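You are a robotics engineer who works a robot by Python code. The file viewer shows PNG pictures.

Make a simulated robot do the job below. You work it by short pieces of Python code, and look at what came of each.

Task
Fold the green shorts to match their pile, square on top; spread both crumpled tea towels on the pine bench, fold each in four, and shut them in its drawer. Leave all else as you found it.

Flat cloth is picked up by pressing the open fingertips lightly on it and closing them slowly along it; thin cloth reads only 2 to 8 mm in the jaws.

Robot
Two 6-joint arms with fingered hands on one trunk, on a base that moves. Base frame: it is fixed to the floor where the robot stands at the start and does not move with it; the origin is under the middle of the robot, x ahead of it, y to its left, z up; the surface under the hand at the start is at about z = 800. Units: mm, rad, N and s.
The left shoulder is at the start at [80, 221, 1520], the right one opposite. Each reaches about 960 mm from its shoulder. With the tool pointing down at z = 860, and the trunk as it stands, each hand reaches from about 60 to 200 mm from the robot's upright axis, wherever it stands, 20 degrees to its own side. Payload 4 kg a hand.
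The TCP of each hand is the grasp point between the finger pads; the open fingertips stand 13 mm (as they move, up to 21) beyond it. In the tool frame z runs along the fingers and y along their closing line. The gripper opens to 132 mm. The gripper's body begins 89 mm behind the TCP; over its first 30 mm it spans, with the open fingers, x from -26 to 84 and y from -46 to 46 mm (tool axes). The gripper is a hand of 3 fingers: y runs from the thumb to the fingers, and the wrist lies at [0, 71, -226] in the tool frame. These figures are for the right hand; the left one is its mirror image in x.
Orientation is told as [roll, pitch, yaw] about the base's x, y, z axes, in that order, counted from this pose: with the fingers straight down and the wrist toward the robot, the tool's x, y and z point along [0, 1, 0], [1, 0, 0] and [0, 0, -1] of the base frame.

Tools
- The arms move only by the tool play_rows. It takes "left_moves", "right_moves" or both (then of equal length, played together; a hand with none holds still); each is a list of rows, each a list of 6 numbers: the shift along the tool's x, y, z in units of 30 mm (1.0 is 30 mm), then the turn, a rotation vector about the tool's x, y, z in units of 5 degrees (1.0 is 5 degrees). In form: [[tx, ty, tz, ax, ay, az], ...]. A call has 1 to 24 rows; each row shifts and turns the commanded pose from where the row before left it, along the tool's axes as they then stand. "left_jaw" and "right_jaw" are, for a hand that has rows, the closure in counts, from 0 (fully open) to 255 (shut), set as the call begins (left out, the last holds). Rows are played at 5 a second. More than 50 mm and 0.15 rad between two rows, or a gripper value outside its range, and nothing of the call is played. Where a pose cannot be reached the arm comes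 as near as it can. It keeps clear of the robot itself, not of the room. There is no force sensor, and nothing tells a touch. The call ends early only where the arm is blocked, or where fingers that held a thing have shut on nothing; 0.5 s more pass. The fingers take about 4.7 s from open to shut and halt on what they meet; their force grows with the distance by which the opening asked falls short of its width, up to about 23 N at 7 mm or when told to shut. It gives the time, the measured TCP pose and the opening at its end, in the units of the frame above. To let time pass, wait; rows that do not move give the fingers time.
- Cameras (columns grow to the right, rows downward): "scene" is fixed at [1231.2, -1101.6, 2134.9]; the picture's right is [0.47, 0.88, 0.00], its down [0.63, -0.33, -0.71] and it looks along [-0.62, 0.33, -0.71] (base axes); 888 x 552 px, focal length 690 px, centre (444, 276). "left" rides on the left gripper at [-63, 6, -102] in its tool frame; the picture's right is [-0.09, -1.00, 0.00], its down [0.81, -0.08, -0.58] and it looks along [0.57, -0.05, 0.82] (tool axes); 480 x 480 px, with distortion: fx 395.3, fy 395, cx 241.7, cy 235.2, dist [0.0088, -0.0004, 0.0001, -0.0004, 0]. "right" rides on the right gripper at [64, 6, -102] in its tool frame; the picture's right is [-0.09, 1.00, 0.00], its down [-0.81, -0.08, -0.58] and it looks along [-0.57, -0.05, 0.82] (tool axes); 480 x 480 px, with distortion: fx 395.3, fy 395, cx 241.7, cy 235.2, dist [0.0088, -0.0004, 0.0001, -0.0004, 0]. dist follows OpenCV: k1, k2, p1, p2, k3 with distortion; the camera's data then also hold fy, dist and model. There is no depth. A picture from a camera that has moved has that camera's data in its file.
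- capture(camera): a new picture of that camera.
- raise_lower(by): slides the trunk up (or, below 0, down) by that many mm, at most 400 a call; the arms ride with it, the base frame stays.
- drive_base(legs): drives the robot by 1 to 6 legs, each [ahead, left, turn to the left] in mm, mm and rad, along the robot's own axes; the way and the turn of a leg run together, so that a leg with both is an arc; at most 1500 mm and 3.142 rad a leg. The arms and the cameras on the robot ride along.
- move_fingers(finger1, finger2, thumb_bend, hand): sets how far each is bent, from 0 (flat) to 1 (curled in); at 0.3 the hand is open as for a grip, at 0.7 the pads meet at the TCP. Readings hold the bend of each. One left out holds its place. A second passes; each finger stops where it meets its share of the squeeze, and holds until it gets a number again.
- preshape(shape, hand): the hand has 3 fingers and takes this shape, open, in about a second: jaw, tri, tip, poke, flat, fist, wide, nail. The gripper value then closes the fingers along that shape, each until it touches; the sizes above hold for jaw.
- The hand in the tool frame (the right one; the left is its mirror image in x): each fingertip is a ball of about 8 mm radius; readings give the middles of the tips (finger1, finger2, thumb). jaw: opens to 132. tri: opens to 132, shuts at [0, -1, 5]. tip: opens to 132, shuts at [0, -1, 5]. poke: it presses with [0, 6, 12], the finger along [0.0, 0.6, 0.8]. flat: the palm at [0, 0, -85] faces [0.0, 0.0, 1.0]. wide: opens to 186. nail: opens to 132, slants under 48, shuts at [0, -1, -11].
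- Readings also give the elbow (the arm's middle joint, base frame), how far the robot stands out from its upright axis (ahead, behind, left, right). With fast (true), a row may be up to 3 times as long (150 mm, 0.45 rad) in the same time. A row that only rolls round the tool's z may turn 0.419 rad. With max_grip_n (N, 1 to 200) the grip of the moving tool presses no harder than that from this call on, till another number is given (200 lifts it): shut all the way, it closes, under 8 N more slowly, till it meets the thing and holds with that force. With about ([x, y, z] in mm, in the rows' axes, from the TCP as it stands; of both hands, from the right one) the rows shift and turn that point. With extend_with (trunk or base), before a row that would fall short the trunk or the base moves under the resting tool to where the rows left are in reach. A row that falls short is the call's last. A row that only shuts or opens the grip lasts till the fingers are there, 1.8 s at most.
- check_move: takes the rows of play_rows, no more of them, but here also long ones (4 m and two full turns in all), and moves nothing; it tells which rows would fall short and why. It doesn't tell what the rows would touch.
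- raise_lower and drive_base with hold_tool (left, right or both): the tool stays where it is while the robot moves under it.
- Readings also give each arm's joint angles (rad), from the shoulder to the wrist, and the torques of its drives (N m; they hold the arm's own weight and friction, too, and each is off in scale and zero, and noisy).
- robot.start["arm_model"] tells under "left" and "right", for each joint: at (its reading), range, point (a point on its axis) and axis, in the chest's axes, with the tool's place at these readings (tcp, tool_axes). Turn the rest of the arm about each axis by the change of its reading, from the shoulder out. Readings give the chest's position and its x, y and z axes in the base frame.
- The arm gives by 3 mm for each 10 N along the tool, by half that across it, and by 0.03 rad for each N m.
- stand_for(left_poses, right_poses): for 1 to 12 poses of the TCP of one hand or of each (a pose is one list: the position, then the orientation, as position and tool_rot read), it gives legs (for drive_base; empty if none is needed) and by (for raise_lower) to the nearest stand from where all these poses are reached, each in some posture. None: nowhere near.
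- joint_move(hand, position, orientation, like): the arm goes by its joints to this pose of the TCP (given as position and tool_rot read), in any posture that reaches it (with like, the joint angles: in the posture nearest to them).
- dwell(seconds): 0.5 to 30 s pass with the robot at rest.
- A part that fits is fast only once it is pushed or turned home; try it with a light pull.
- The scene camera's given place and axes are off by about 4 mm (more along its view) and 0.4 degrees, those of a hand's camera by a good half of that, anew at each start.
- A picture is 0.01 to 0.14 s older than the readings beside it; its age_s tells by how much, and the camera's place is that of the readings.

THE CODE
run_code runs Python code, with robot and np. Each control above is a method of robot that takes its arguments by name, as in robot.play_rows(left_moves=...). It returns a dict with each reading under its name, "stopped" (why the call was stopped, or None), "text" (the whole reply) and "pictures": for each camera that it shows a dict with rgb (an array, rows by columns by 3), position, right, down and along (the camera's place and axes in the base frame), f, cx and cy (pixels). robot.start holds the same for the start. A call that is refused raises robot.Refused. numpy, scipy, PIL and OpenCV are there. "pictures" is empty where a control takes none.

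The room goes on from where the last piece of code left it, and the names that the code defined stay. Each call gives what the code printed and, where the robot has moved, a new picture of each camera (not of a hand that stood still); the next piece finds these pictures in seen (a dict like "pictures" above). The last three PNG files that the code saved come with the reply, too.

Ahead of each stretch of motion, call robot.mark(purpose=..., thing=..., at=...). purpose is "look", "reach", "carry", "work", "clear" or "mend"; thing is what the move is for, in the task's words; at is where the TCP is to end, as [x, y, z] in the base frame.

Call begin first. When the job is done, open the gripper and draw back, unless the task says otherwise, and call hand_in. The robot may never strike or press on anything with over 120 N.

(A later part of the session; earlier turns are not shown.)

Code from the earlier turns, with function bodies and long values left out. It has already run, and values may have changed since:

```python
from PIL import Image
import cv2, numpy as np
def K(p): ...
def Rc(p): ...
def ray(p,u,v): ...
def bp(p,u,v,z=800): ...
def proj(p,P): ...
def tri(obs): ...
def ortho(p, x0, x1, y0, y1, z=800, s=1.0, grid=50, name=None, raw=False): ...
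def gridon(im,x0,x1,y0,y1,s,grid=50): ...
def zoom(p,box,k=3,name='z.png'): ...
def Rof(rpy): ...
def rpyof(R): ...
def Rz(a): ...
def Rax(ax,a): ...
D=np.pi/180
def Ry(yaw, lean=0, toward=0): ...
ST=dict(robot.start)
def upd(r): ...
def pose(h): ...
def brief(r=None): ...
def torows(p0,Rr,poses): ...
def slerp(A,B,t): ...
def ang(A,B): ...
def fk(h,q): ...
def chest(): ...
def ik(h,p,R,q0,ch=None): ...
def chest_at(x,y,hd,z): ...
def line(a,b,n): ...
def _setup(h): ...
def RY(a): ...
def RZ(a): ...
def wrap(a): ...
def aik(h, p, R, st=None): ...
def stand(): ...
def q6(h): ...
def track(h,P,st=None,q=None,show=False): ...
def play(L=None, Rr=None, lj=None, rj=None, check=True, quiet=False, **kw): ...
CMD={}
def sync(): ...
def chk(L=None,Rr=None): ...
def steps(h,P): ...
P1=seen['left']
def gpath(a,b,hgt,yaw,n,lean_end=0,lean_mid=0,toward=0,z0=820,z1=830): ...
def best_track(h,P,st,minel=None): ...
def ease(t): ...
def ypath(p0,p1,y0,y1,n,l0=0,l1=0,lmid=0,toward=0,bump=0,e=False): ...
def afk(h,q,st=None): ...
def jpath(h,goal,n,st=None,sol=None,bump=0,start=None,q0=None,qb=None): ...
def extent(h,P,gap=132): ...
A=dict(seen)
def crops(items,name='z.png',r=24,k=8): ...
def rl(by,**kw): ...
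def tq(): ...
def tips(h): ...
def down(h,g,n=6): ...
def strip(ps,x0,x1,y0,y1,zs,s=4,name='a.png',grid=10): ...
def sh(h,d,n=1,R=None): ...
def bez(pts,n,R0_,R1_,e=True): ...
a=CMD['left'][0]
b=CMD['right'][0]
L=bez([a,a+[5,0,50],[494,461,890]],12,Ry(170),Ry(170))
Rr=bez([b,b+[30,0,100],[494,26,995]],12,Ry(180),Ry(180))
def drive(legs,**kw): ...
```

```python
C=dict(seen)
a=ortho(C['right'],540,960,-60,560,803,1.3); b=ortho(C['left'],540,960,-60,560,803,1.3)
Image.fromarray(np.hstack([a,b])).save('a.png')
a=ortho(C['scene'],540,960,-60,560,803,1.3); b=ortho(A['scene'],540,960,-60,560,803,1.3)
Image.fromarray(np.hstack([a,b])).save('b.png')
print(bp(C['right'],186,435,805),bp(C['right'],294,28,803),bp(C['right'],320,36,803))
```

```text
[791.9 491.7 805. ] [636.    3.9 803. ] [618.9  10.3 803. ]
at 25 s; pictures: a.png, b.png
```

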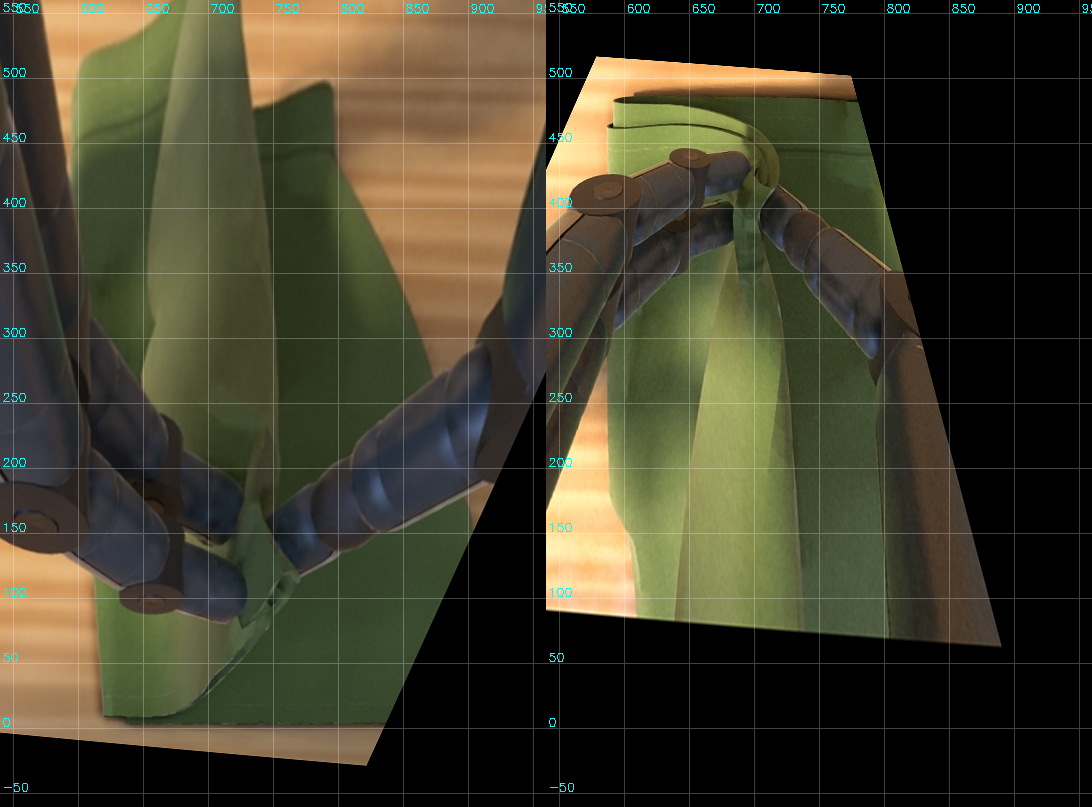

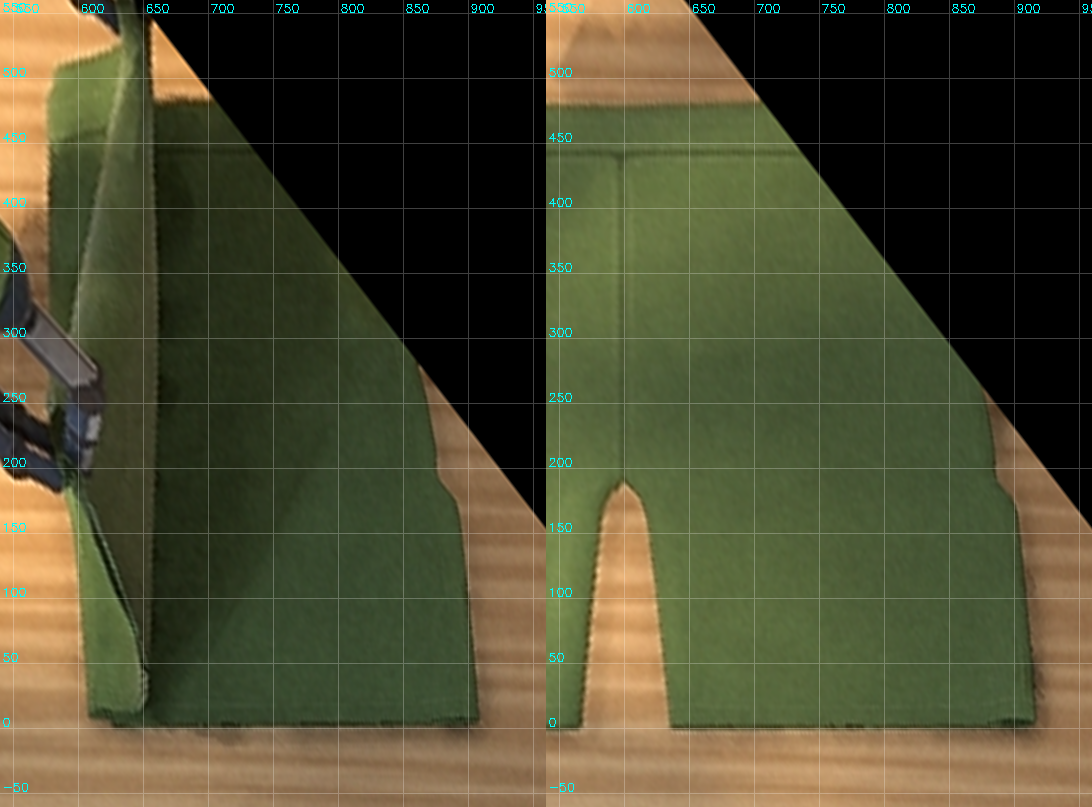

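```python
a=CMD['left'][0];b=CMD['right'][0]
L=bez([a,[705,461,880],[716,461,832]],13,CMD['left'][1],Ry(170,-22)); Rr=bez([b,[790,24,930],[838,22,831]],13,CMD['right'][1],Ry(180,-17))
print(track('left',L),track('right',Rr),steps('right',Rr))
r=chk(L,Rr)
if 'would fall short' not in r['text']:
    robot.mark(purpose='work',thing='green shorts',at=[838,22,831])
    play(L,Rr)
```

```text
(np.float64(0.4977092236380969), np.float64(0.04905417853449778), array([ 0.5,  0.4,  1.3,  0.2, -1.5,  2.5])) (np.float64(0.2094123252827933), np.float64(0.12879857379791748), array([-0.4,  0.8,  0.7, -0.2, -1.1, -2.7])) (np.float64(23.253730045178873), np.float64(0.022671721108549023))
every row is in reach
left [716.  460.5 832.2] [  3.9 -21.4 169.4] gap 11.3 q [0.49, 0.43, 0.0, 1.3, 0.24, -1.5, 2.51]
right [839.1  22.8 831.1] [ -0.3 -16.9 180. ] gap 10.3 q [-0.4, 0.75, 0.0, 0.74, -0.17, -1.12, -2.7]
base [180.4, -3.1, -0.0] chest [184.0, 1.8, 1380.2] t 29.1
left err [ 0.  -0.5  0.2] ang 0.005
right err [1.1 0.8 0.1] ang 0.005
at 29 s; pictures: scene, right, left
```

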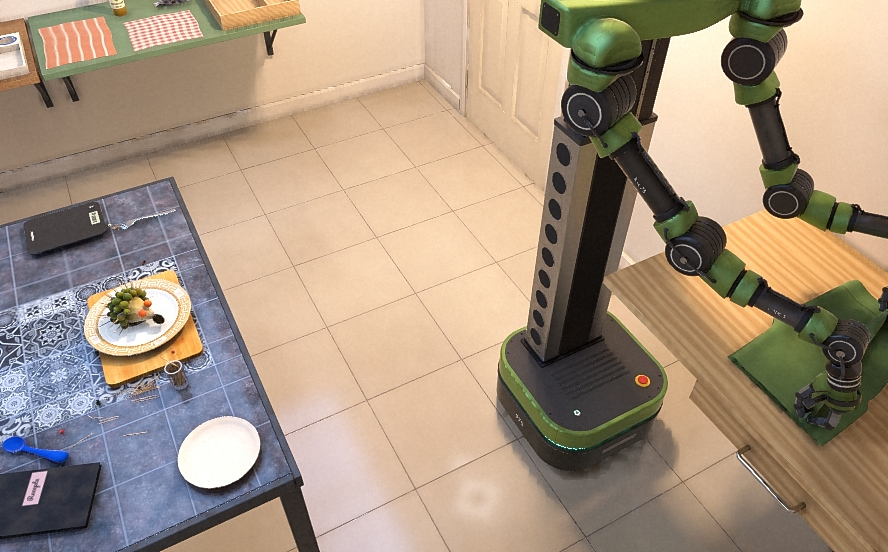

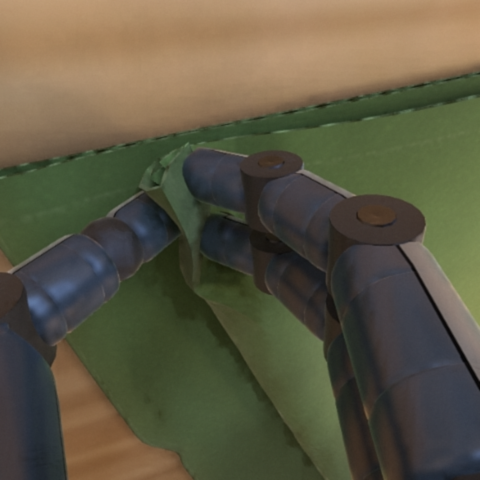

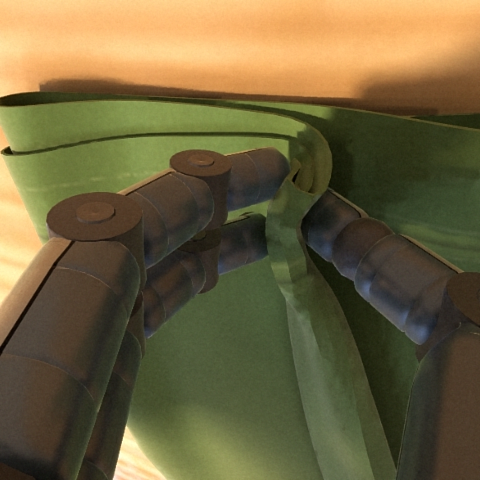

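```python
C=dict(seen)
a=ortho(C['right'],600,960,-60,500,806,1.4); b=ortho(C['left'],560,920,-60,500,806,1.4);c=ortho(C['scene'],560,960,-60,500,806,1.4)
Image.fromarray(np.hstack([a,b,c])).save('a.png')
```

```text
at 29 s; pictures: a.png
```

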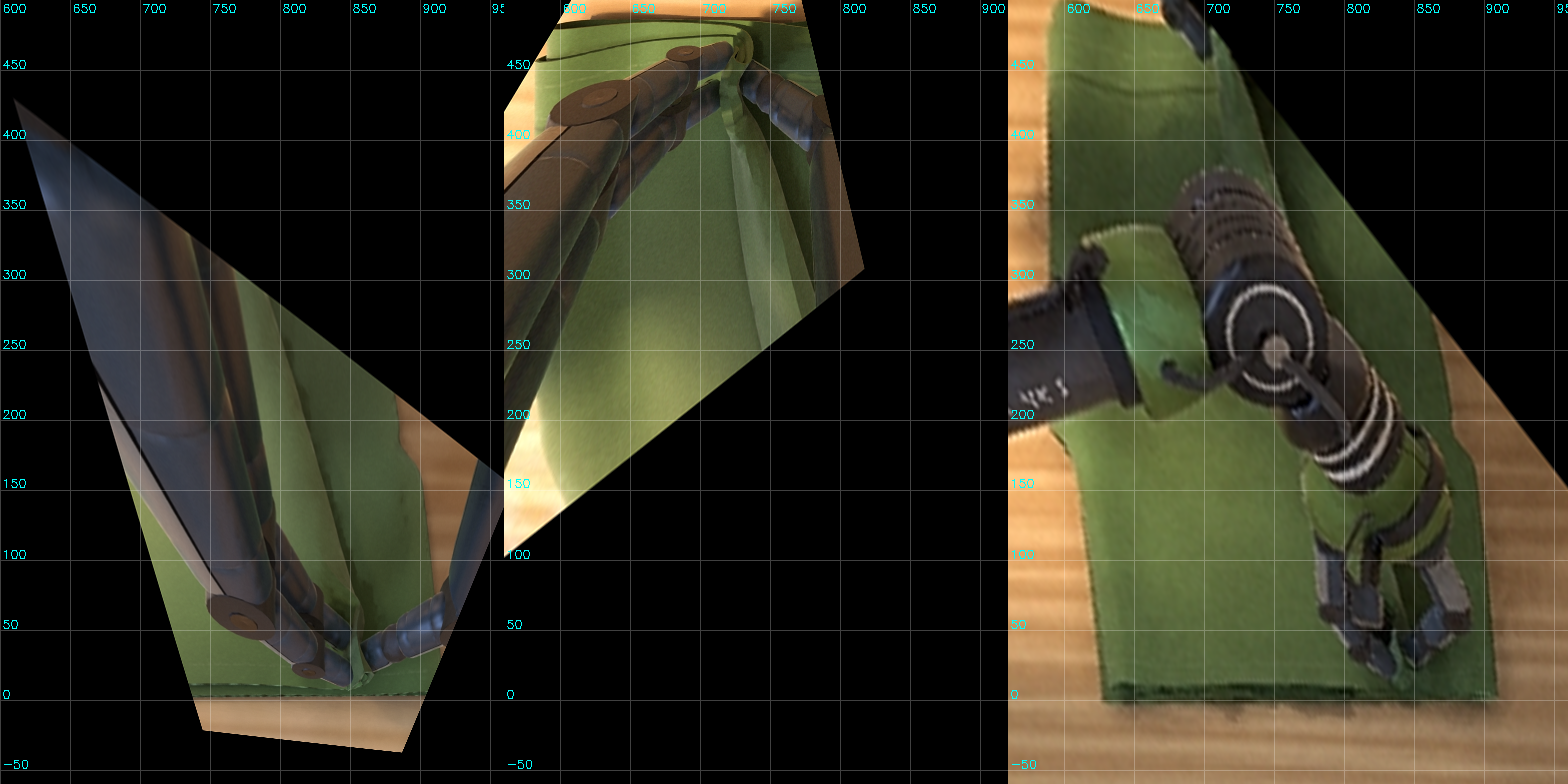

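```python
def jaw(g): return int(round(255*(1-g/132)))
def at(pt,R,off): return (np.array(pt,float)-R@np.array(off,float),R)
def ftip(h): return tips(h)[:2].mean(0)
print(ftip('left'),ftip('right'))
n=10;PP={}
for h,yw,l0,l1 in(('left',170,-22,0),('right',180,-17,6)):
    f0=CMD[h][0]+CMD[h][1]@np.array([0,-6,2]); P=[]
    for i in range(1,n+1):
        t=i/n; fy=-6+41*t
        P.append(at(f0+np.array([10*t,0,-2*t]),Ry(yw,l0+(l1-l0)*t),[0,fy,2+3*t]))
    PP[h]=P; print(track(h,P),P[-1][0])
r=chk(PP['left'],PP['right'])
if 'would fall short' not in r['text']:
    robot.mark(purpose='work',thing='green shorts',at=PP['right'][-1][0].tolist())
    play(PP['left'],PP['right'],lj=jaw(56),rj=jaw(56))
```

```text
[720.3 459.5 828.1] [844.1  23.3 826.7]
(np.float64(0.505124203186643), np.float64(0.02929449321564559), array([ 0.5,  0.3,  1.4,  0.5, -1.2,  2.4])) [765.2 453.9 830.9]
(np.float64(0.24072809390450856), np.float64(0.03177314071991422), array([-0.4,  0.6,  0.9, -0.4, -0.8, -2.5])) [887.4  22.  834. ]
every row is in reach
left [765.5 454.4 831.1] [ -0.2  -0.1 170.1] gap 55.9 q [0.51, 0.32, 0.0, 1.43, 0.45, -1.2, 2.41]
right [888.1  22.  834.2] [  0.1   5.9 179.9] gap 55.6 q [-0.43, 0.6, 0.0, 0.97, -0.41, -0.86, -2.56]
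base [180.4, -3.1, -0.0] chest [184.0, 1.8, 1380.2] t 31.9
left err [0.3 0.5 0.2] ang 0.005
right err [0.7 0.  0.2] ang 0.003
at 32 s; pictures: scene, right, left
```

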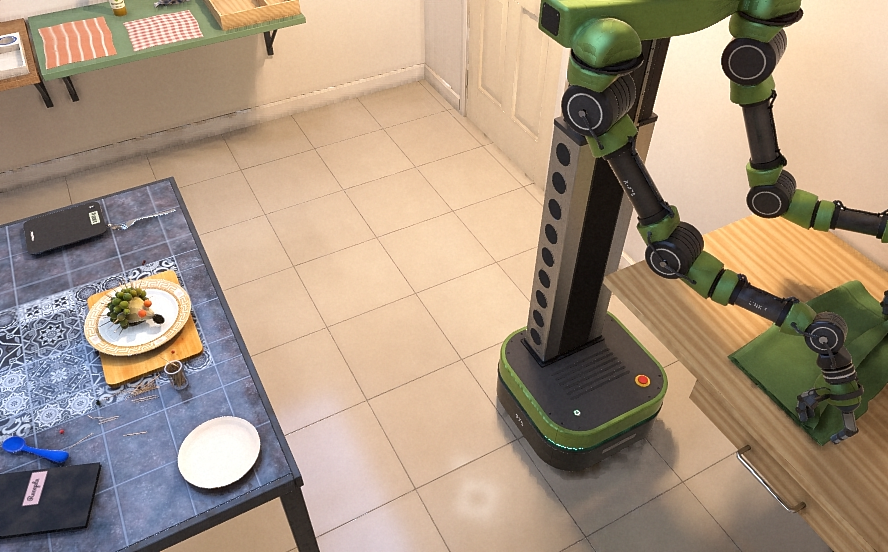

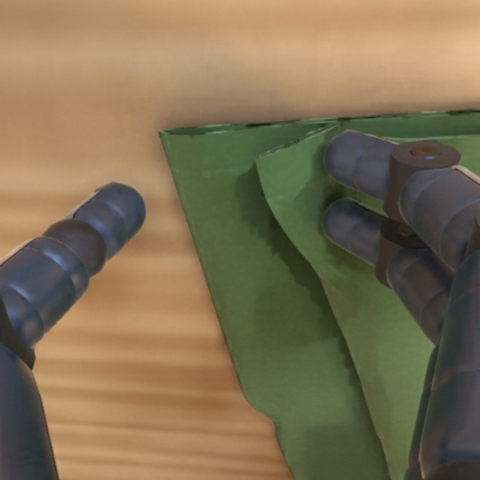

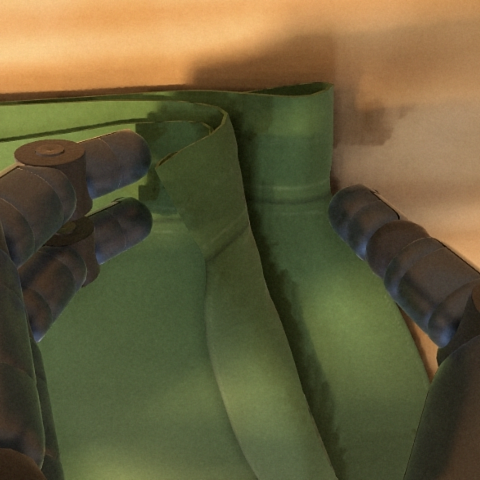

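```python
C=dict(seen)
zoom(C['right'],(140,90,440,400),3,'a.png'); zoom(C['left'],(80,60,380,370),3,'b.png')
a=ortho(C['right'],700,980,-30,500,812,1.6); b=ortho(C['left'],640,920,-30,500,812,1.6);c=ortho(C['scene'],640,920,-30,500,812,1.6)
Image.fromarray(np.hstack([a,b,c])).save('c.png')
print(tips('left'),tips('right'))
```

```text
[[732.1 473.3 827.1]
 [727.6 449.1 826.1]
 [801.9 448.1 826.8]] [[853.   10.6 826.1]
 [852.9  33.5 825.3]
 [925.1  21.6 833.3]]
at 32 s; pictures: a.png, b.png, c.png
```

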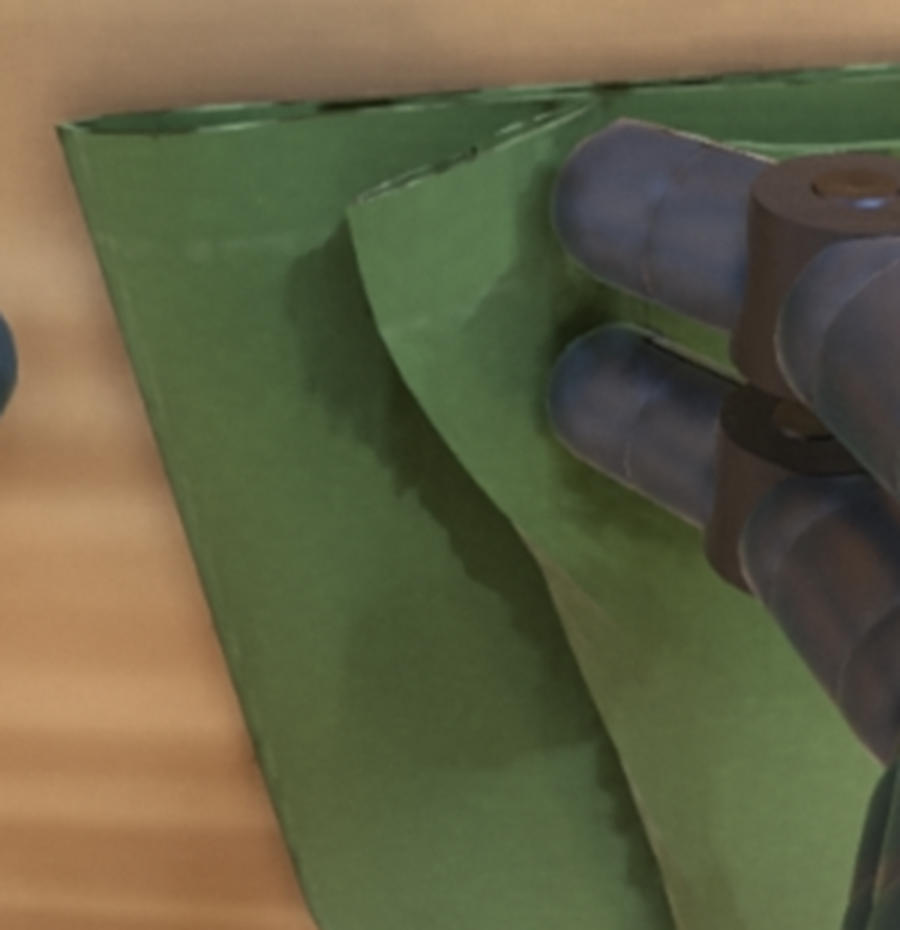

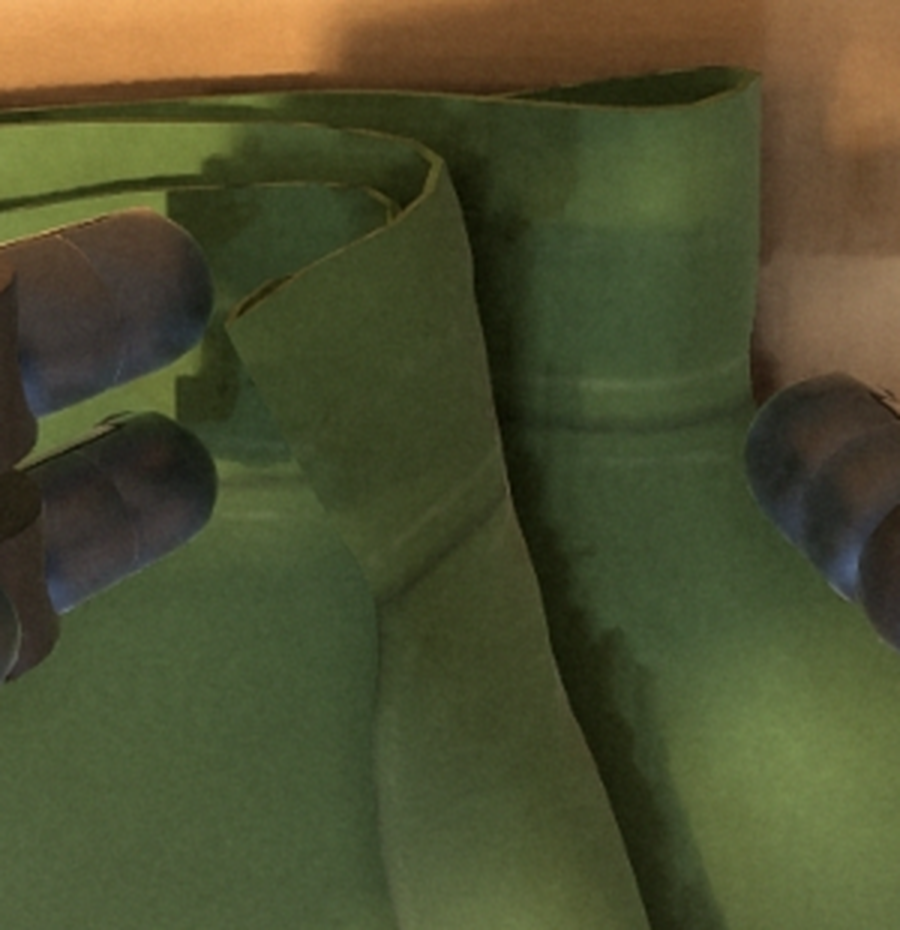

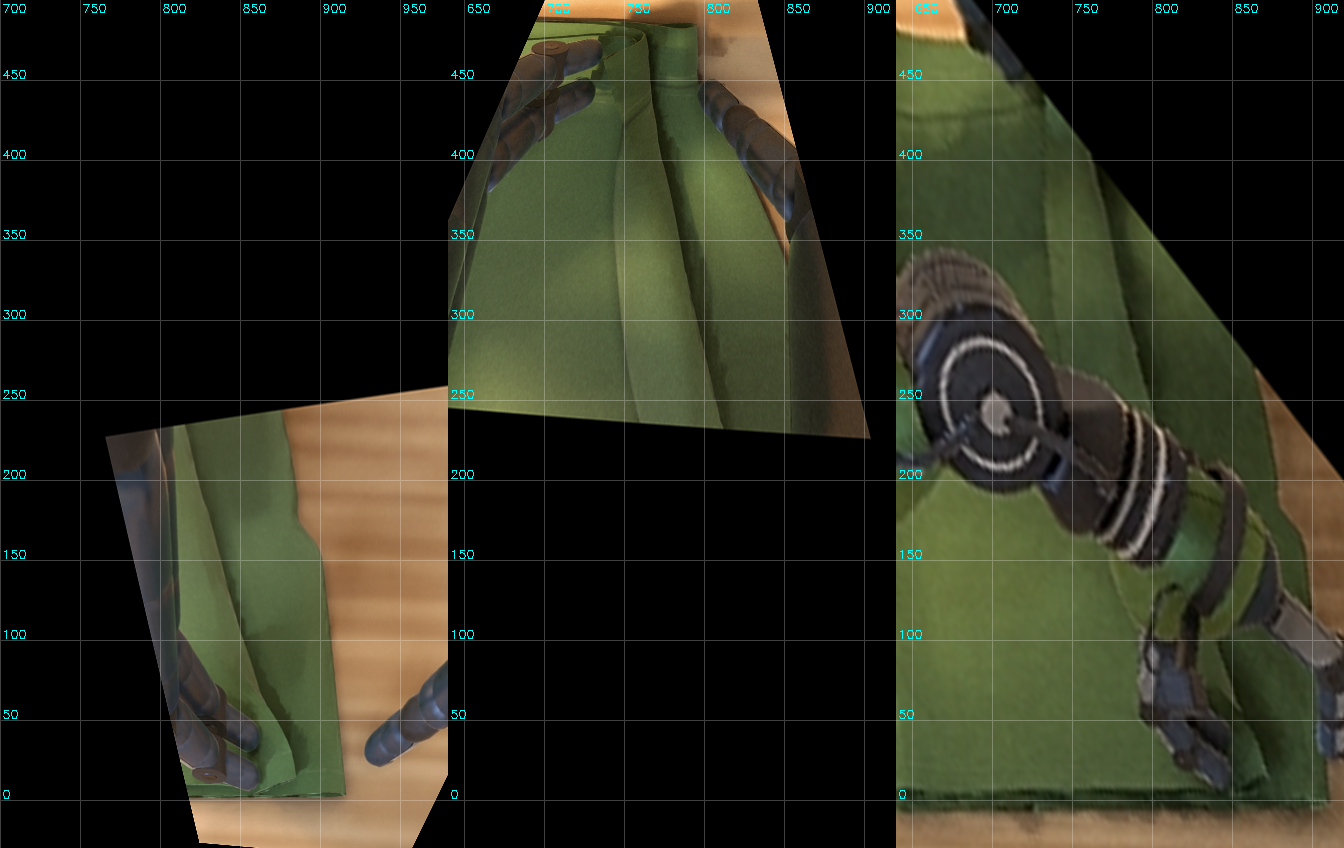

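```python
n=10;PP={}
for h,yw,l0,l1,dx,dz in(('left',170,0,12,68,-6),('right',180,6,16,52,-5)):
    f0=CMD[h][0]+CMD[h][1]@np.array([0,35,5]); P=[]
    for i in range(1,n+1):
        t=i/n
        P.append(at(f0+np.array([dx*t**1.4,0,dz*min(1,t*4)]),Ry(yw,l0+(l1-l0)*t),[0,35,5]))
    PP[h]=P; print(track(h,P),P[-1][0])
r=chk(PP['left'],PP['right'])
if 'would fall short' not in r['text']:
    robot.mark(purpose='work',thing='green shorts',at=PP['right'][-1][0].tolist())
    play(PP['left'],PP['right'])
```

```text
(np.float64(0.614812458116961), np.float64(0.027387017832079086), array([ 0.5,  0.4,  1.3,  0.6, -1. ,  2.3])) [831.4 453.9 832. ]
(np.float64(0.2765040503282455), np.float64(0.03475409434839549), array([-0.4,  0.7,  0.8, -0.6, -0.6, -2.4])) [937.4  22.  834.8]
every row is in reach
left [831.6 453.9 831.4] [ -2.2  11.8 169.9] gap 56.4 q [0.49, 0.37, 0.0, 1.3, 0.6, -0.96, 2.29]
right [938.   22.7 834.7] [ -0.2  16.  179.9] gap 55.6 q [-0.42, 0.66, 0.0, 0.81, -0.61, -0.62, -2.38]
base [180.4, -3.1, -0.0] chest [184.5, 1.8, 1380.2] t 34.4
left err [ 0.2  0.  -0.6] ang 0.002
right err [ 0.6  0.7 -0.1] ang 0.003
at 34 s; pictures: scene, right, left
```

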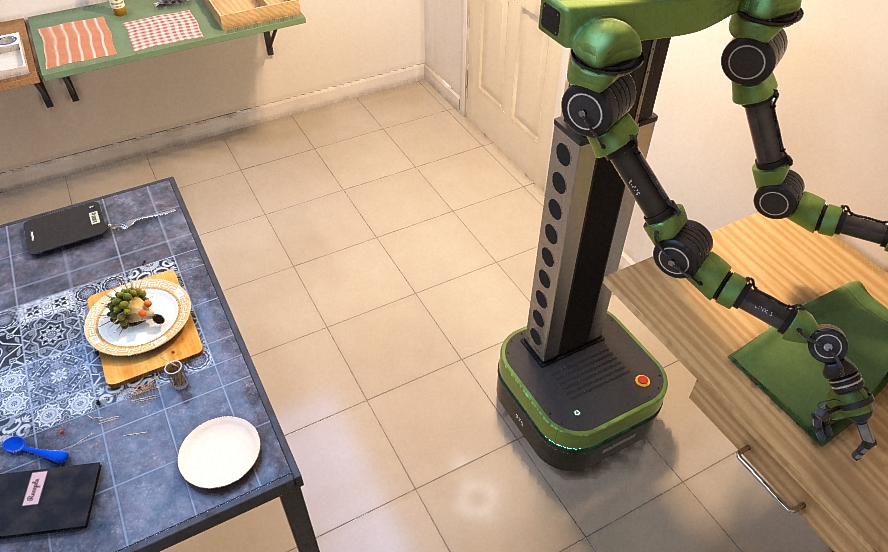

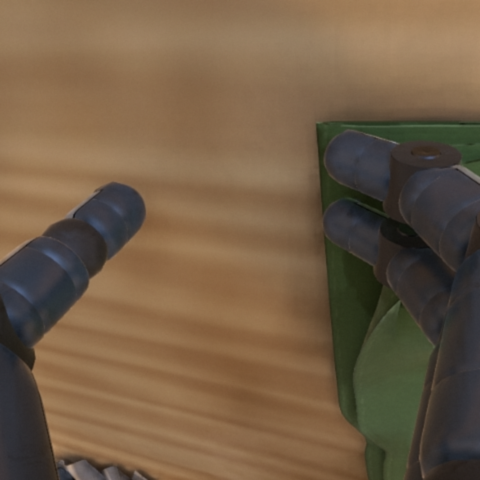

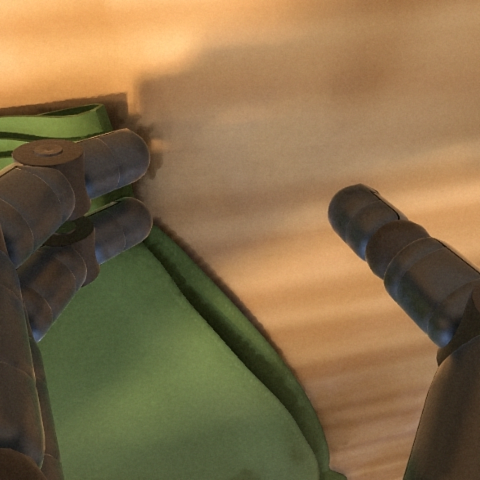

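```python
def show(h,p,R,st):
    so=[o for o in aik(h,p,R,st) if o[1]>-0.15]
    return [(np.round(o[0],1).tolist(),round(float(o[1]),2)) for o in so]
for st in[(930,-200,80,1450),(960,-220,85,1450),(900,-220,90,1450),(960,-260,80,1450)]:
    print(st)
    for h,p,R in[('left',(640,210,820),Ry(270)),('right',(870,210,820),Ry(270)),('left',(640,180,1080),Ry(270,15,0)),('right',(880,70,960),Ry(270)),('left',(640,210,1170),Ry(270)),('right',(870,210,1170),Ry(270))]:
        print('  ',h,p,show(h,p,R,st))
for st in[(1140,-235,30,1450),(1120,-235,35,1450),(1140,-235,30,1380)]:
    print(st)
    for x,z,l in[(1620,1090,25),(1500,960,35),(1400,850,40)]:
        for h,y in(('left',520),('right',290)): print('  ',h,x,z,show(h,(x,y,z),Ry(180,l,0),st))
```

```text
(930, -200, 80, 1450)
   left (640, 210, 820) [([0.5, -0.4, 1.9, 0.3, -0.9, 2.7], 0.33), ([0.5, -0.4, 1.9, -2.8, 0.9, -0.5], 0.02)]
   right (870, 210, 820) [([-0.9, 0.1, 1.5, -0.5, -1.1, -2.2], 0.76), ([-0.9, 0.1, 1.5, 2.6, 1.1, 0.9], 0.25)]
   left (640, 180, 1080) [([0.8, -0.2, 2.5, 0.6, -1.8, 2.9], 0.02), ([0.8, -0.2, 2.5, -2.5, 1.8, -0.2], 0.02)]
   right (880, 70, 960) [([-1.2, -0.1, 2.1, -0.6, -1.6, -2.2], 0.39), ([-1.2, -0.1, 2.1, 2.5, 1.6, 0.9], 0.32)]
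   left (640, 210, 1170) [([0.5, 0.1, 2.7, 0.3, -2.1, 3.0], -0.12), ([0.5, 0.1, 2.7, -2.9, 2.1, -0.1], -0.12)]
   right (870, 210, 1170) [([-0.9, 0.5, 2.1, -0.5, -2.0, -2.7], 0.03), ([-0.9, 0.5, 2.1, 2.6, 2.0, 0.4], 0.03)]
(960, -220, 85, 1450)
   left (640, 210, 820) [([0.5, -0.3, 1.9, 0.3, -0.9, 2.7], 0.35), ([0.5, -0.3, 1.9, -2.8, 0.9, -0.5], 0.03)]
   right (870, 210, 820) [([-0.9, 0.2, 1.4, -0.5, -1.1, -2.2], 0.81), ([-0.9, 0.2, 1.4, 2.6, 1.1, 0.9], 0.27)]
   left (640, 180, 1080) [([0.7, -0.0, 2.4, 0.6, -1.8, 2.9], 0.06), ([0.7, -0.0, 2.4, -2.6, 1.8, -0.2], 0.13)]
   right (880, 70, 960) [([-1.2, -0.0, 2.1, -0.6, -1.6, -2.2], 0.38), ([-1.2, -0.0, 2.1, 2.5, 1.6, 0.9], 0.33)]
   left (640, 210, 1170) [([0.5, 0.2, 2.5, 0.3, -2.1, 3.0], -0.08), ([0.5, 0.2, 2.5, -2.9, 2.1, -0.2], -0.08)]
   right (870, 210, 1170) [([-0.9, 0.5, 2.0, -0.5, -2.0, -2.7], 0.05), ([-0.9, 0.5, 2.0, 2.6, 2.0, 0.5], 0.05)]
(900, -220, 90, 1450)
   left (640, 210, 820) [([0.1, -0.3, 1.8, 0.1, -0.9, 3.0], 0.04)]
   right (870, 210, 820) [([-0.7, -0.0, 1.6, -0.5, -1.1, -2.3], 0.71), ([-0.7, -0.0, 1.6, 2.6, 1.1, 0.9], 0.22)]
   left (640, 180, 1080) [([0.4, -0.1, 2.5, 0.4, -1.8, 3.1], -0.09), ([0.4, -0.1, 2.5, -2.7, 1.8, -0.1], 0.09)]
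   right (880, 70, 960) [([-1.0, -0.2, 2.2, -0.6, -1.6, -2.2], 0.33), ([-1.0, -0.2, 2.2, 2.6, 1.6, 0.9], 0.31)]
   left (640, 210, 1170) [([0.1, 0.2, 2.5, 0.1, -2.1, 3.1], -0.08)]
   right (870, 210, 1170) [([-0.7, 0.4, 2.2, -0.5, -2.0, -2.8], -0.01), ([-0.7, 0.4, 2.2, 2.6, 2.0, 0.4], -0.01)]
(960, -260, 80, 1450)
   left (640, 210, 820) [([0.6, -0.2, 1.8, 0.3, -1.0, 2.7], 0.34), ([0.6, -0.2, 1.8, -2.8, 1.0, -0.5], 0.02)]
   right (870, 210, 820) [([-0.9, 0.3, 1.2, -0.5, -1.0, -2.2], 0.75), ([-0.9, 0.3, 1.2, 2.6, 1.0, 0.9], 0.25)]
   left (640, 180, 1080) [([0.8, 0.0, 2.4, 0.6, -1.8, 2.9], 0.06), ([0.8, 0.0, 2.4, -2.6, 1.8, -0.2], 0.18)]
   right (880, 70, 960) [([-1.1, 0.0, 2.0, -0.6, -1.6, -2.3], 0.45), ([-1.1, 0.0, 2.0, 2.6, 1.6, 0.8], 0.27)]
   left (640, 210, 1170) [([0.6, 0.3, 2.5, 0.3, -2.1, 3.0], -0.05), ([0.6, 0.3, 2.5, -2.9, 2.1, -0.2], -0.05)]
   right (870, 210, 1170) [([-0.9, 0.6, 1.9, -0.5, -1.9, -2.7], 0.14), ([-0.9, 0.6, 1.9, 2.7, 1.9, 0.5], 0.14)]
(1140, -235, 30, 1450)
   left 1620 1090 [([0.4, 0.8, 1.0, 0.9, -1.2, 2.1], 0.58), ([0.4, 0.8, 1.0, -2.2, 1.2, -1.0], 0.58)]
   right 1620 1090 [([-0.8, 1.1, 0.5, -1.1, -1.4, -1.6], 0.06), ([-0.8, 1.1, 0.5, 2.0, 1.4, 1.5], 0.06)]
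   left 1500 960 [([0.7, 0.5, 1.0, 1.3, -1.2, 1.7], 0.58), ([0.7, 0.5, 1.0, -1.8, 1.2, -1.5], 0.58)]
   right 1500 960 []
   left 1400 850 [([0.9, 0.6, 0.5, 1.5, -1.3, 1.1], 0.08), ([0.9, 0.6, 0.5, -1.6, 1.3, -2.0], 0.08)]
   right 1400 850 []
(1120, -235, 35, 1450)
   left 1620 1090 [([0.3, 0.9, 0.8, 1.0, -1.1, 2.0], 0.32), ([0.3, 0.9, 0.8, -2.2, 1.1, -1.1], 0.32)]
   right 1620 1090 [([-0.7, 1.0, 0.7, -1.1, -1.4, -1.7], 0.19), ([-0.7, 1.0, 0.7, 2.0, 1.4, 1.4], 0.19)]
   left 1500 960 [([0.5, 0.6, 0.9, 1.3, -1.1, 1.6], 0.41), ([0.5, 0.6, 0.9, -1.8, 1.1, -1.5], 0.41)]
   right 1500 960 []
   left 1400 850 [([0.7, 0.8, 0.2, 1.6, -1.3, 1.0], -0.02), ([0.7, 0.8, 0.2, -1.6, 1.3, -2.1], -0.02)]
   right 1400 850 []
(1140, -235, 30, 1380)
   left 1620 1090 [([0.4, 0.9, 1.1, 0.9, -1.3, 2.2], 0.74), ([0.4, 0.9, 1.1, -2.2, 1.3, -0.9], 0.62)]
   right 1620 1090 [([-0.8, 1.1, 0.7, -1.1, -1.5, -1.8], 0.21), ([-0.8, 1.1, 0.7, 2.0, 1.5, 1.3], 0.21)]
   left 1500 960 [([0.7, 0.5, 1.2, 1.2, -1.3, 1.9], 0.75), ([0.7, 0.5, 1.2, -1.9, 1.3, -1.3], 0.75)]
   right 1500 960 [([-1.1, 1.1, 0.2, -1.3, -1.5, -1.3], -0.09), ([-1.1, 1.1, 0.2, 1.8, 1.5, 1.8], -0.09)]
   left 1400 850 [([0.9, 0.5, 1.0, 1.4, -1.4, 1.5], 0.53), ([0.9, 0.5, 1.0, -1.7, 1.4, -1.7], 0.53)]
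   right 1400 850 []
at 34 s; pictures: none, as the robot has not moved
```

```python
def colclear(st):
    C=RZ(st[2]*D)[:2,:2]; c=np.array(st[:2],float)
    pts=np.array([[x,y] for x in np.linspace(-205,-70,4) for y in np.linspace(-125,125,11)])@C.T+c
    def dbox(x0,x1,y0,y1):
        dx=np.maximum(np.maximum(x0-pts[:,0],pts[:,0]-x1),0); dy=np.maximum(np.maximum(y0-pts[:,1],pts[:,1]-y1),0); return np.hypot(dx,dy).min()
    return min(dbox(268,1800,-88,600),dbox(825,992,-138,-88),dbox(1190,1800,-2000,-88),dbox(-2000,460,-2000,-1020))
def marg(h,p,R,st,neg=True):
    so=[o for o in aik(h,p,R,st) if (o[0][4]<0)==neg and abs(o[0][0])<1.9]
    return max([o[1] for o in so] or [-9])
res=[]
for hd in(30,35,40,45,50,55):
  for xb in range(1040,1160,20):
    for yb in range(-270,-160,15):
      if colclear((xb,yb,hd))<50: continue
      for zc in(1280,1330,1380):
        st=(xb,yb,hd,zc)
        m=min(marg(h,(x,y,z),Ry(180,l,15),st) for x,z,l in[(1620,1090,28),(1500,960,35),(1400,850,40)] for h,y in(('left',520),('right',290)))
        res.append((round(m,2),st,round(colclear(st))))
for r in sorted(res,reverse=True)[:10]: print(r)
```

```text
(np.float64(0.32), (1080, -240, 40, 1280), 51)
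(np.float64(0.3), (1100, -240, 40, 1280), 51)
(np.float64(0.29), (1100, -240, 45, 1280), 51)
(np.float64(0.21), (1100, -240, 45, 1330), 51)
(np.float64(0.2), (1060, -240, 40, 1280), 51)
(np.float64(0.19), (1080, -255, 40, 1280), 66)
(np.float64(0.17), (1100, -255, 45, 1280), 51)
(np.float64(0.16), (1100, -255, 40, 1280), 63)
(np.float64(0.15), (1080, -240, 45, 1280), 63)
(np.float64(0.12), (1080, -240, 45, 1330), 63)
at 34 s; pictures: none, as the robot has not moved
```

```python
def rel(ps,sa,sb):
    # pose that rides with the robot: given at stand sa, returned at stand sb
    T=RZ((sb[2]-sa[2])*D); return (T@(np.array(ps[0],float)-[sa[0],sa[1],sa[3]])+[sb[0],sb[1],sb[3]],T@ps[1])
def stand():
    c=ST['chest position']; ax=ST['chest axes'][0]; hd=np.arctan2(ax[1],ax[0])
    return (c[0]-3*np.cos(hd),c[1]-3*np.sin(hd),hd/D,c[2])
SG=(960,-240,82,1380); st=stand(); print(st,colclear(SG))
hl=rel(((640,170,1000),Ry(270,15,0)),SG,st); hr=rel(((880,70,940),Ry(270)),SG,st)
for h,p,R in[('left',(640,210,820),Ry(270)),('right',(870,210,820),Ry(270)),('left',(640,170,1000),Ry(270,15,0)),('right',(880,70,940),Ry(270)),('left',(640,260,1130),Ry(270,25,90)),('right',(870,260,1130),Ry(270,25,90))]: print(h,p,show(h,p,R,SG))
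a=CMD['left'];b=CMD['right']
L=bez([a[0],a[0]+[0,0,120],hl[0]],16,a[1],hl[1]); Rr=bez([b[0],b[0]+[0,0,130],hr[0]],16,b[1],hr[1])
print(track('left',L),track('right',Rr),steps('right',Rr),steps('left',L))
r=chk(L,Rr)
if 'would fall short' not in r['text']:
    robot.mark(purpose='clear',thing='green shorts',at=hr[0].tolist())
    play(L,Rr,lj=jaw(72),rj=jaw(72))
```

```text
(np.float64(181.500000015), np.float64(1.7997000000015), np.float64(0.005729577932209639), 1380.2) 115.95860847450831
left (640, 210, 820) [([0.5, -0.2, 2.0, 0.3, -1.2, 2.7], 0.28), ([0.5, -0.2, 2.0, -2.9, 1.2, -0.4], -0.01)]
right (870, 210, 820) [([-0.9, 0.2, 1.5, -0.5, -1.2, -2.3], 0.67), ([-0.9, 0.2, 1.5, 2.7, 1.2, 0.8], 0.21)]
left (640, 170, 1000) [([0.8, -0.1, 2.4, 0.6, -1.8, 2.9], 0.1), ([0.8, -0.1, 2.4, -2.5, 1.8, -0.2], 0.15)]
right (880, 70, 940) [([-1.2, 0.1, 2.1, -0.6, -1.7, -2.3], 0.29), ([-1.2, 0.1, 2.1, 2.6, 1.7, 0.8], 0.29)]
left (640, 260, 1130) [([0.6, 0.1, 2.6, 0.4, -1.6, 3.0], -0.03), ([0.6, 0.1, 2.6, -2.7, 1.6, -0.2], -0.03)]
right (870, 260, 1130) [([-1.0, 0.4, 2.0, -0.7, -1.5, -2.7], 0.33), ([-1.0, 0.4, 2.0, 2.4, 1.5, 0.5], 0.45)]
(np.float64(0.09527092413516547), np.float64(0.10047188235364546), array([ 0.8, -0.1,  2.4,  0.6, -1.8,  2.9])) (np.float64(0.2914120502222246), np.float64(0.14348073320644006), array([-1.2,  0.1,  2.1, -0.6, -1.7, -2.3])) (np.float64(41.28461480096452), np.float64(0.019503448213745188)) (np.float64(29.427085695352222), np.float64(0.028770489973910882))
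every row is in reach
left [543.2 375.8 999.6] [  15.1    0.4 -171.8] gap 72.1 q [0.78, -0.06, 0.0, 2.41, 0.6, -1.81, 2.91]
right [477.9 123.9 940.1] [   0.1    0.  -172. ] gap 72.6 q [-1.16, 0.06, 0.0, 2.1, -0.59, -1.71, -2.35]
base [180.4, -3.1, -0.0] chest [181.3, 1.3, 1380.2] t 38.2
left err [ 0.3  0.  -0.6] ang 0.008
right err [ 0.6 -0.3 -0.1] ang 0.002
at 38 s; pictures: scene, right, left
```

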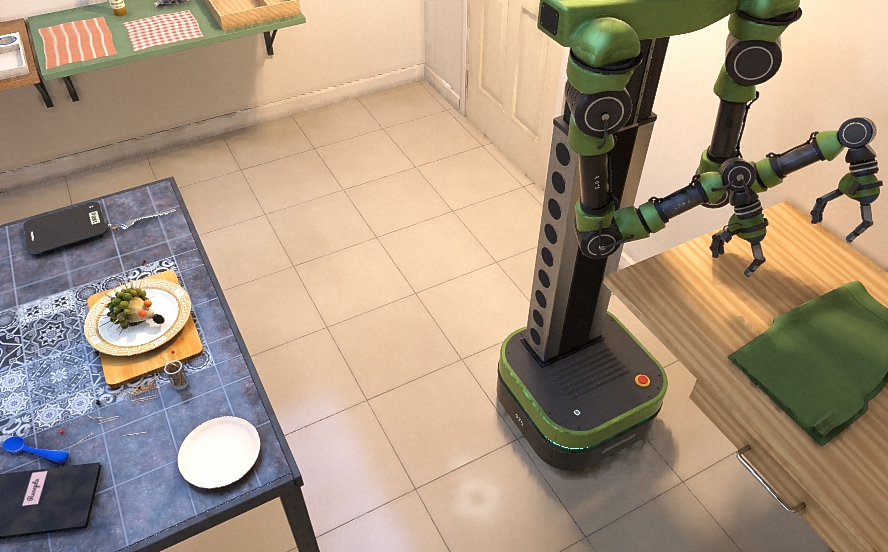

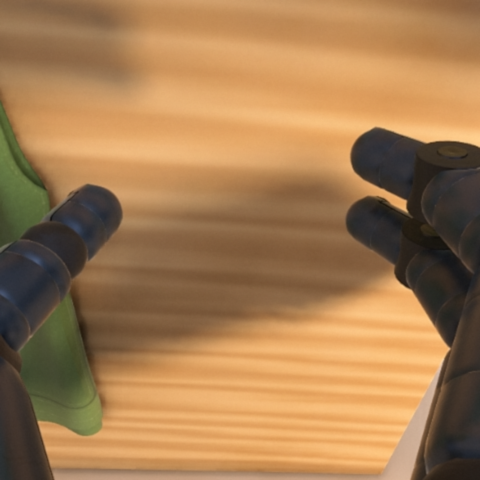

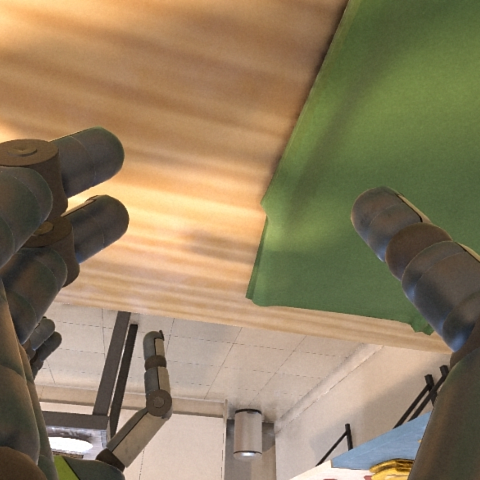

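```python
def leg(a,b):
    th=wrap((b[2]-a[2])*D); d=RZ(-a[2]*D)[:2,:2]@(np.array(b[:2],float)-a[:2])
    if abs(th)<1e-4: return [d[0],d[1],0]
    V=np.array([[np.sin(th),-(1-np.cos(th))],[1-np.cos(th),np.sin(th)]])/th
    return list(np.linalg.solve(V,d))+[th]
def legpts(a,l,n=12):
    out=[]
    for t in np.linspace(1/n,1,n):
        th=l[2]*t
        V=np.eye(2) if abs(th)<1e-5 else np.array([[np.sin(th),-(1-np.cos(th))],[1-np.cos(th),np.sin(th)]])/th
        p=np.array(a[:2])+RZ(a[2]*D)[:2,:2]@V@(np.array(l[:2])*t); out.append((p[0],p[1],a[2]+th/D))
    return out
def route(ws):
    a=stand()[:3]; legs=[]
    for w in ws:
        l=leg(a,w); pts=legpts(a,l); print(np.array(l),'clear',round(min(colclear(p) for p in pts)),'ymin',round(min(p[1] for p in pts))); legs.append(l); a=w
    return legs
legs=route([(220,-250,5),(720,-470,78)])
robot.mark(purpose='reach',thing='green shorts',at=[660,-160,940])
drive(legs); print(stand())
```

```text
[  30.7 -253.     0.1] clear 134 ymin -250
[ 244.9 -531.3    1.3] clear 148 ymin -481
left [439.2 -38.7 999.4] [ 15.1   0.2 -94.3] gap 72.1 q [0.78, -0.06, 0.0, 2.41, 0.6, -1.81, 2.91]
right [ 670.6 -157.3  940.3] [  0.   -0.1 -94.4] gap 72.6 q [-1.16, 0.06, 0.0, 2.1, -0.58, -1.72, -2.35]
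base [727.3, -469.3, 1.353] chest [726.6, -472.7, 1380.2] t 43.6
(np.float64(725.952576239112), np.float64(-475.62930750755834), np.float64(77.53706948140845), 1380.2)
at 44 s; pictures: scene, right, left
```

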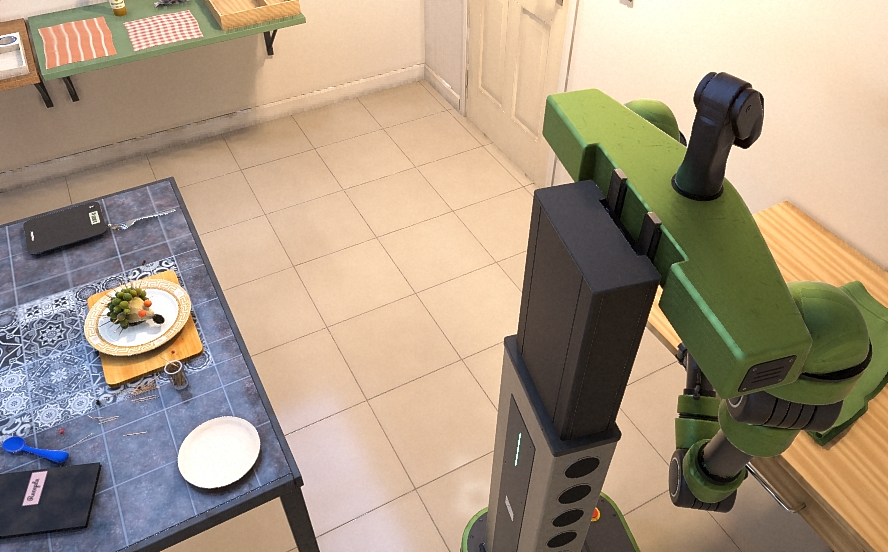

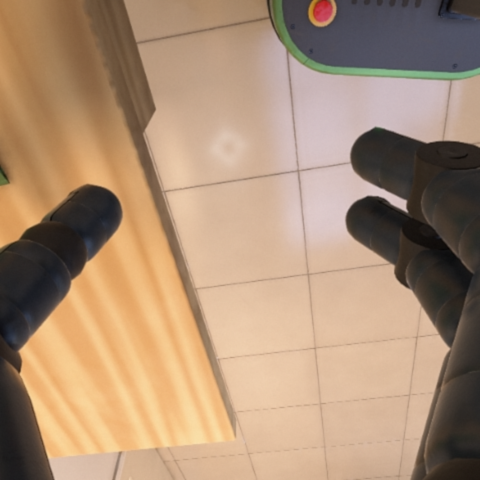

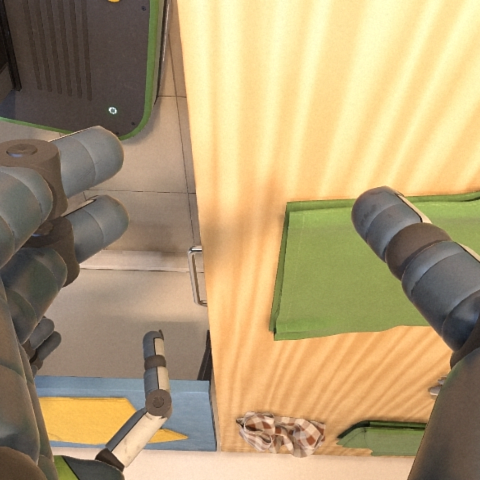

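```python
P2=seen['left']
zoom(P2,(20,340,260,470),5,'a.png'); zoom(P2,(320,400,440,470),10,'b.png'); zoom(P1,(200,270,370,360),7,'c.png')
print(bp(P2,100,379,800),bp(P2,205,381,800),bp(P2,214,450,800),bp(P1,37,208,800),bp(P1,95,347,800))
print(bp(P2,189,251,741),bp(P2,196,303,741),bp(P2,199,200,800),bp(P2,215,400,800))
```

```text
[1150.7 -314.9  800. ] [1146.7 -104.2  800. ] [1760.6 -108.4  800. ] [1193.5  -86.4  800. ] [1780.8  -95.   800. ]
[ 797.4 -112.9  741. ] [ 942.5 -113.3  741. ] [634.9 -82.7 800. ] [1263.6  -88.2  800. ]
at 44 s; pictures: a.png, b.png, c.png
```

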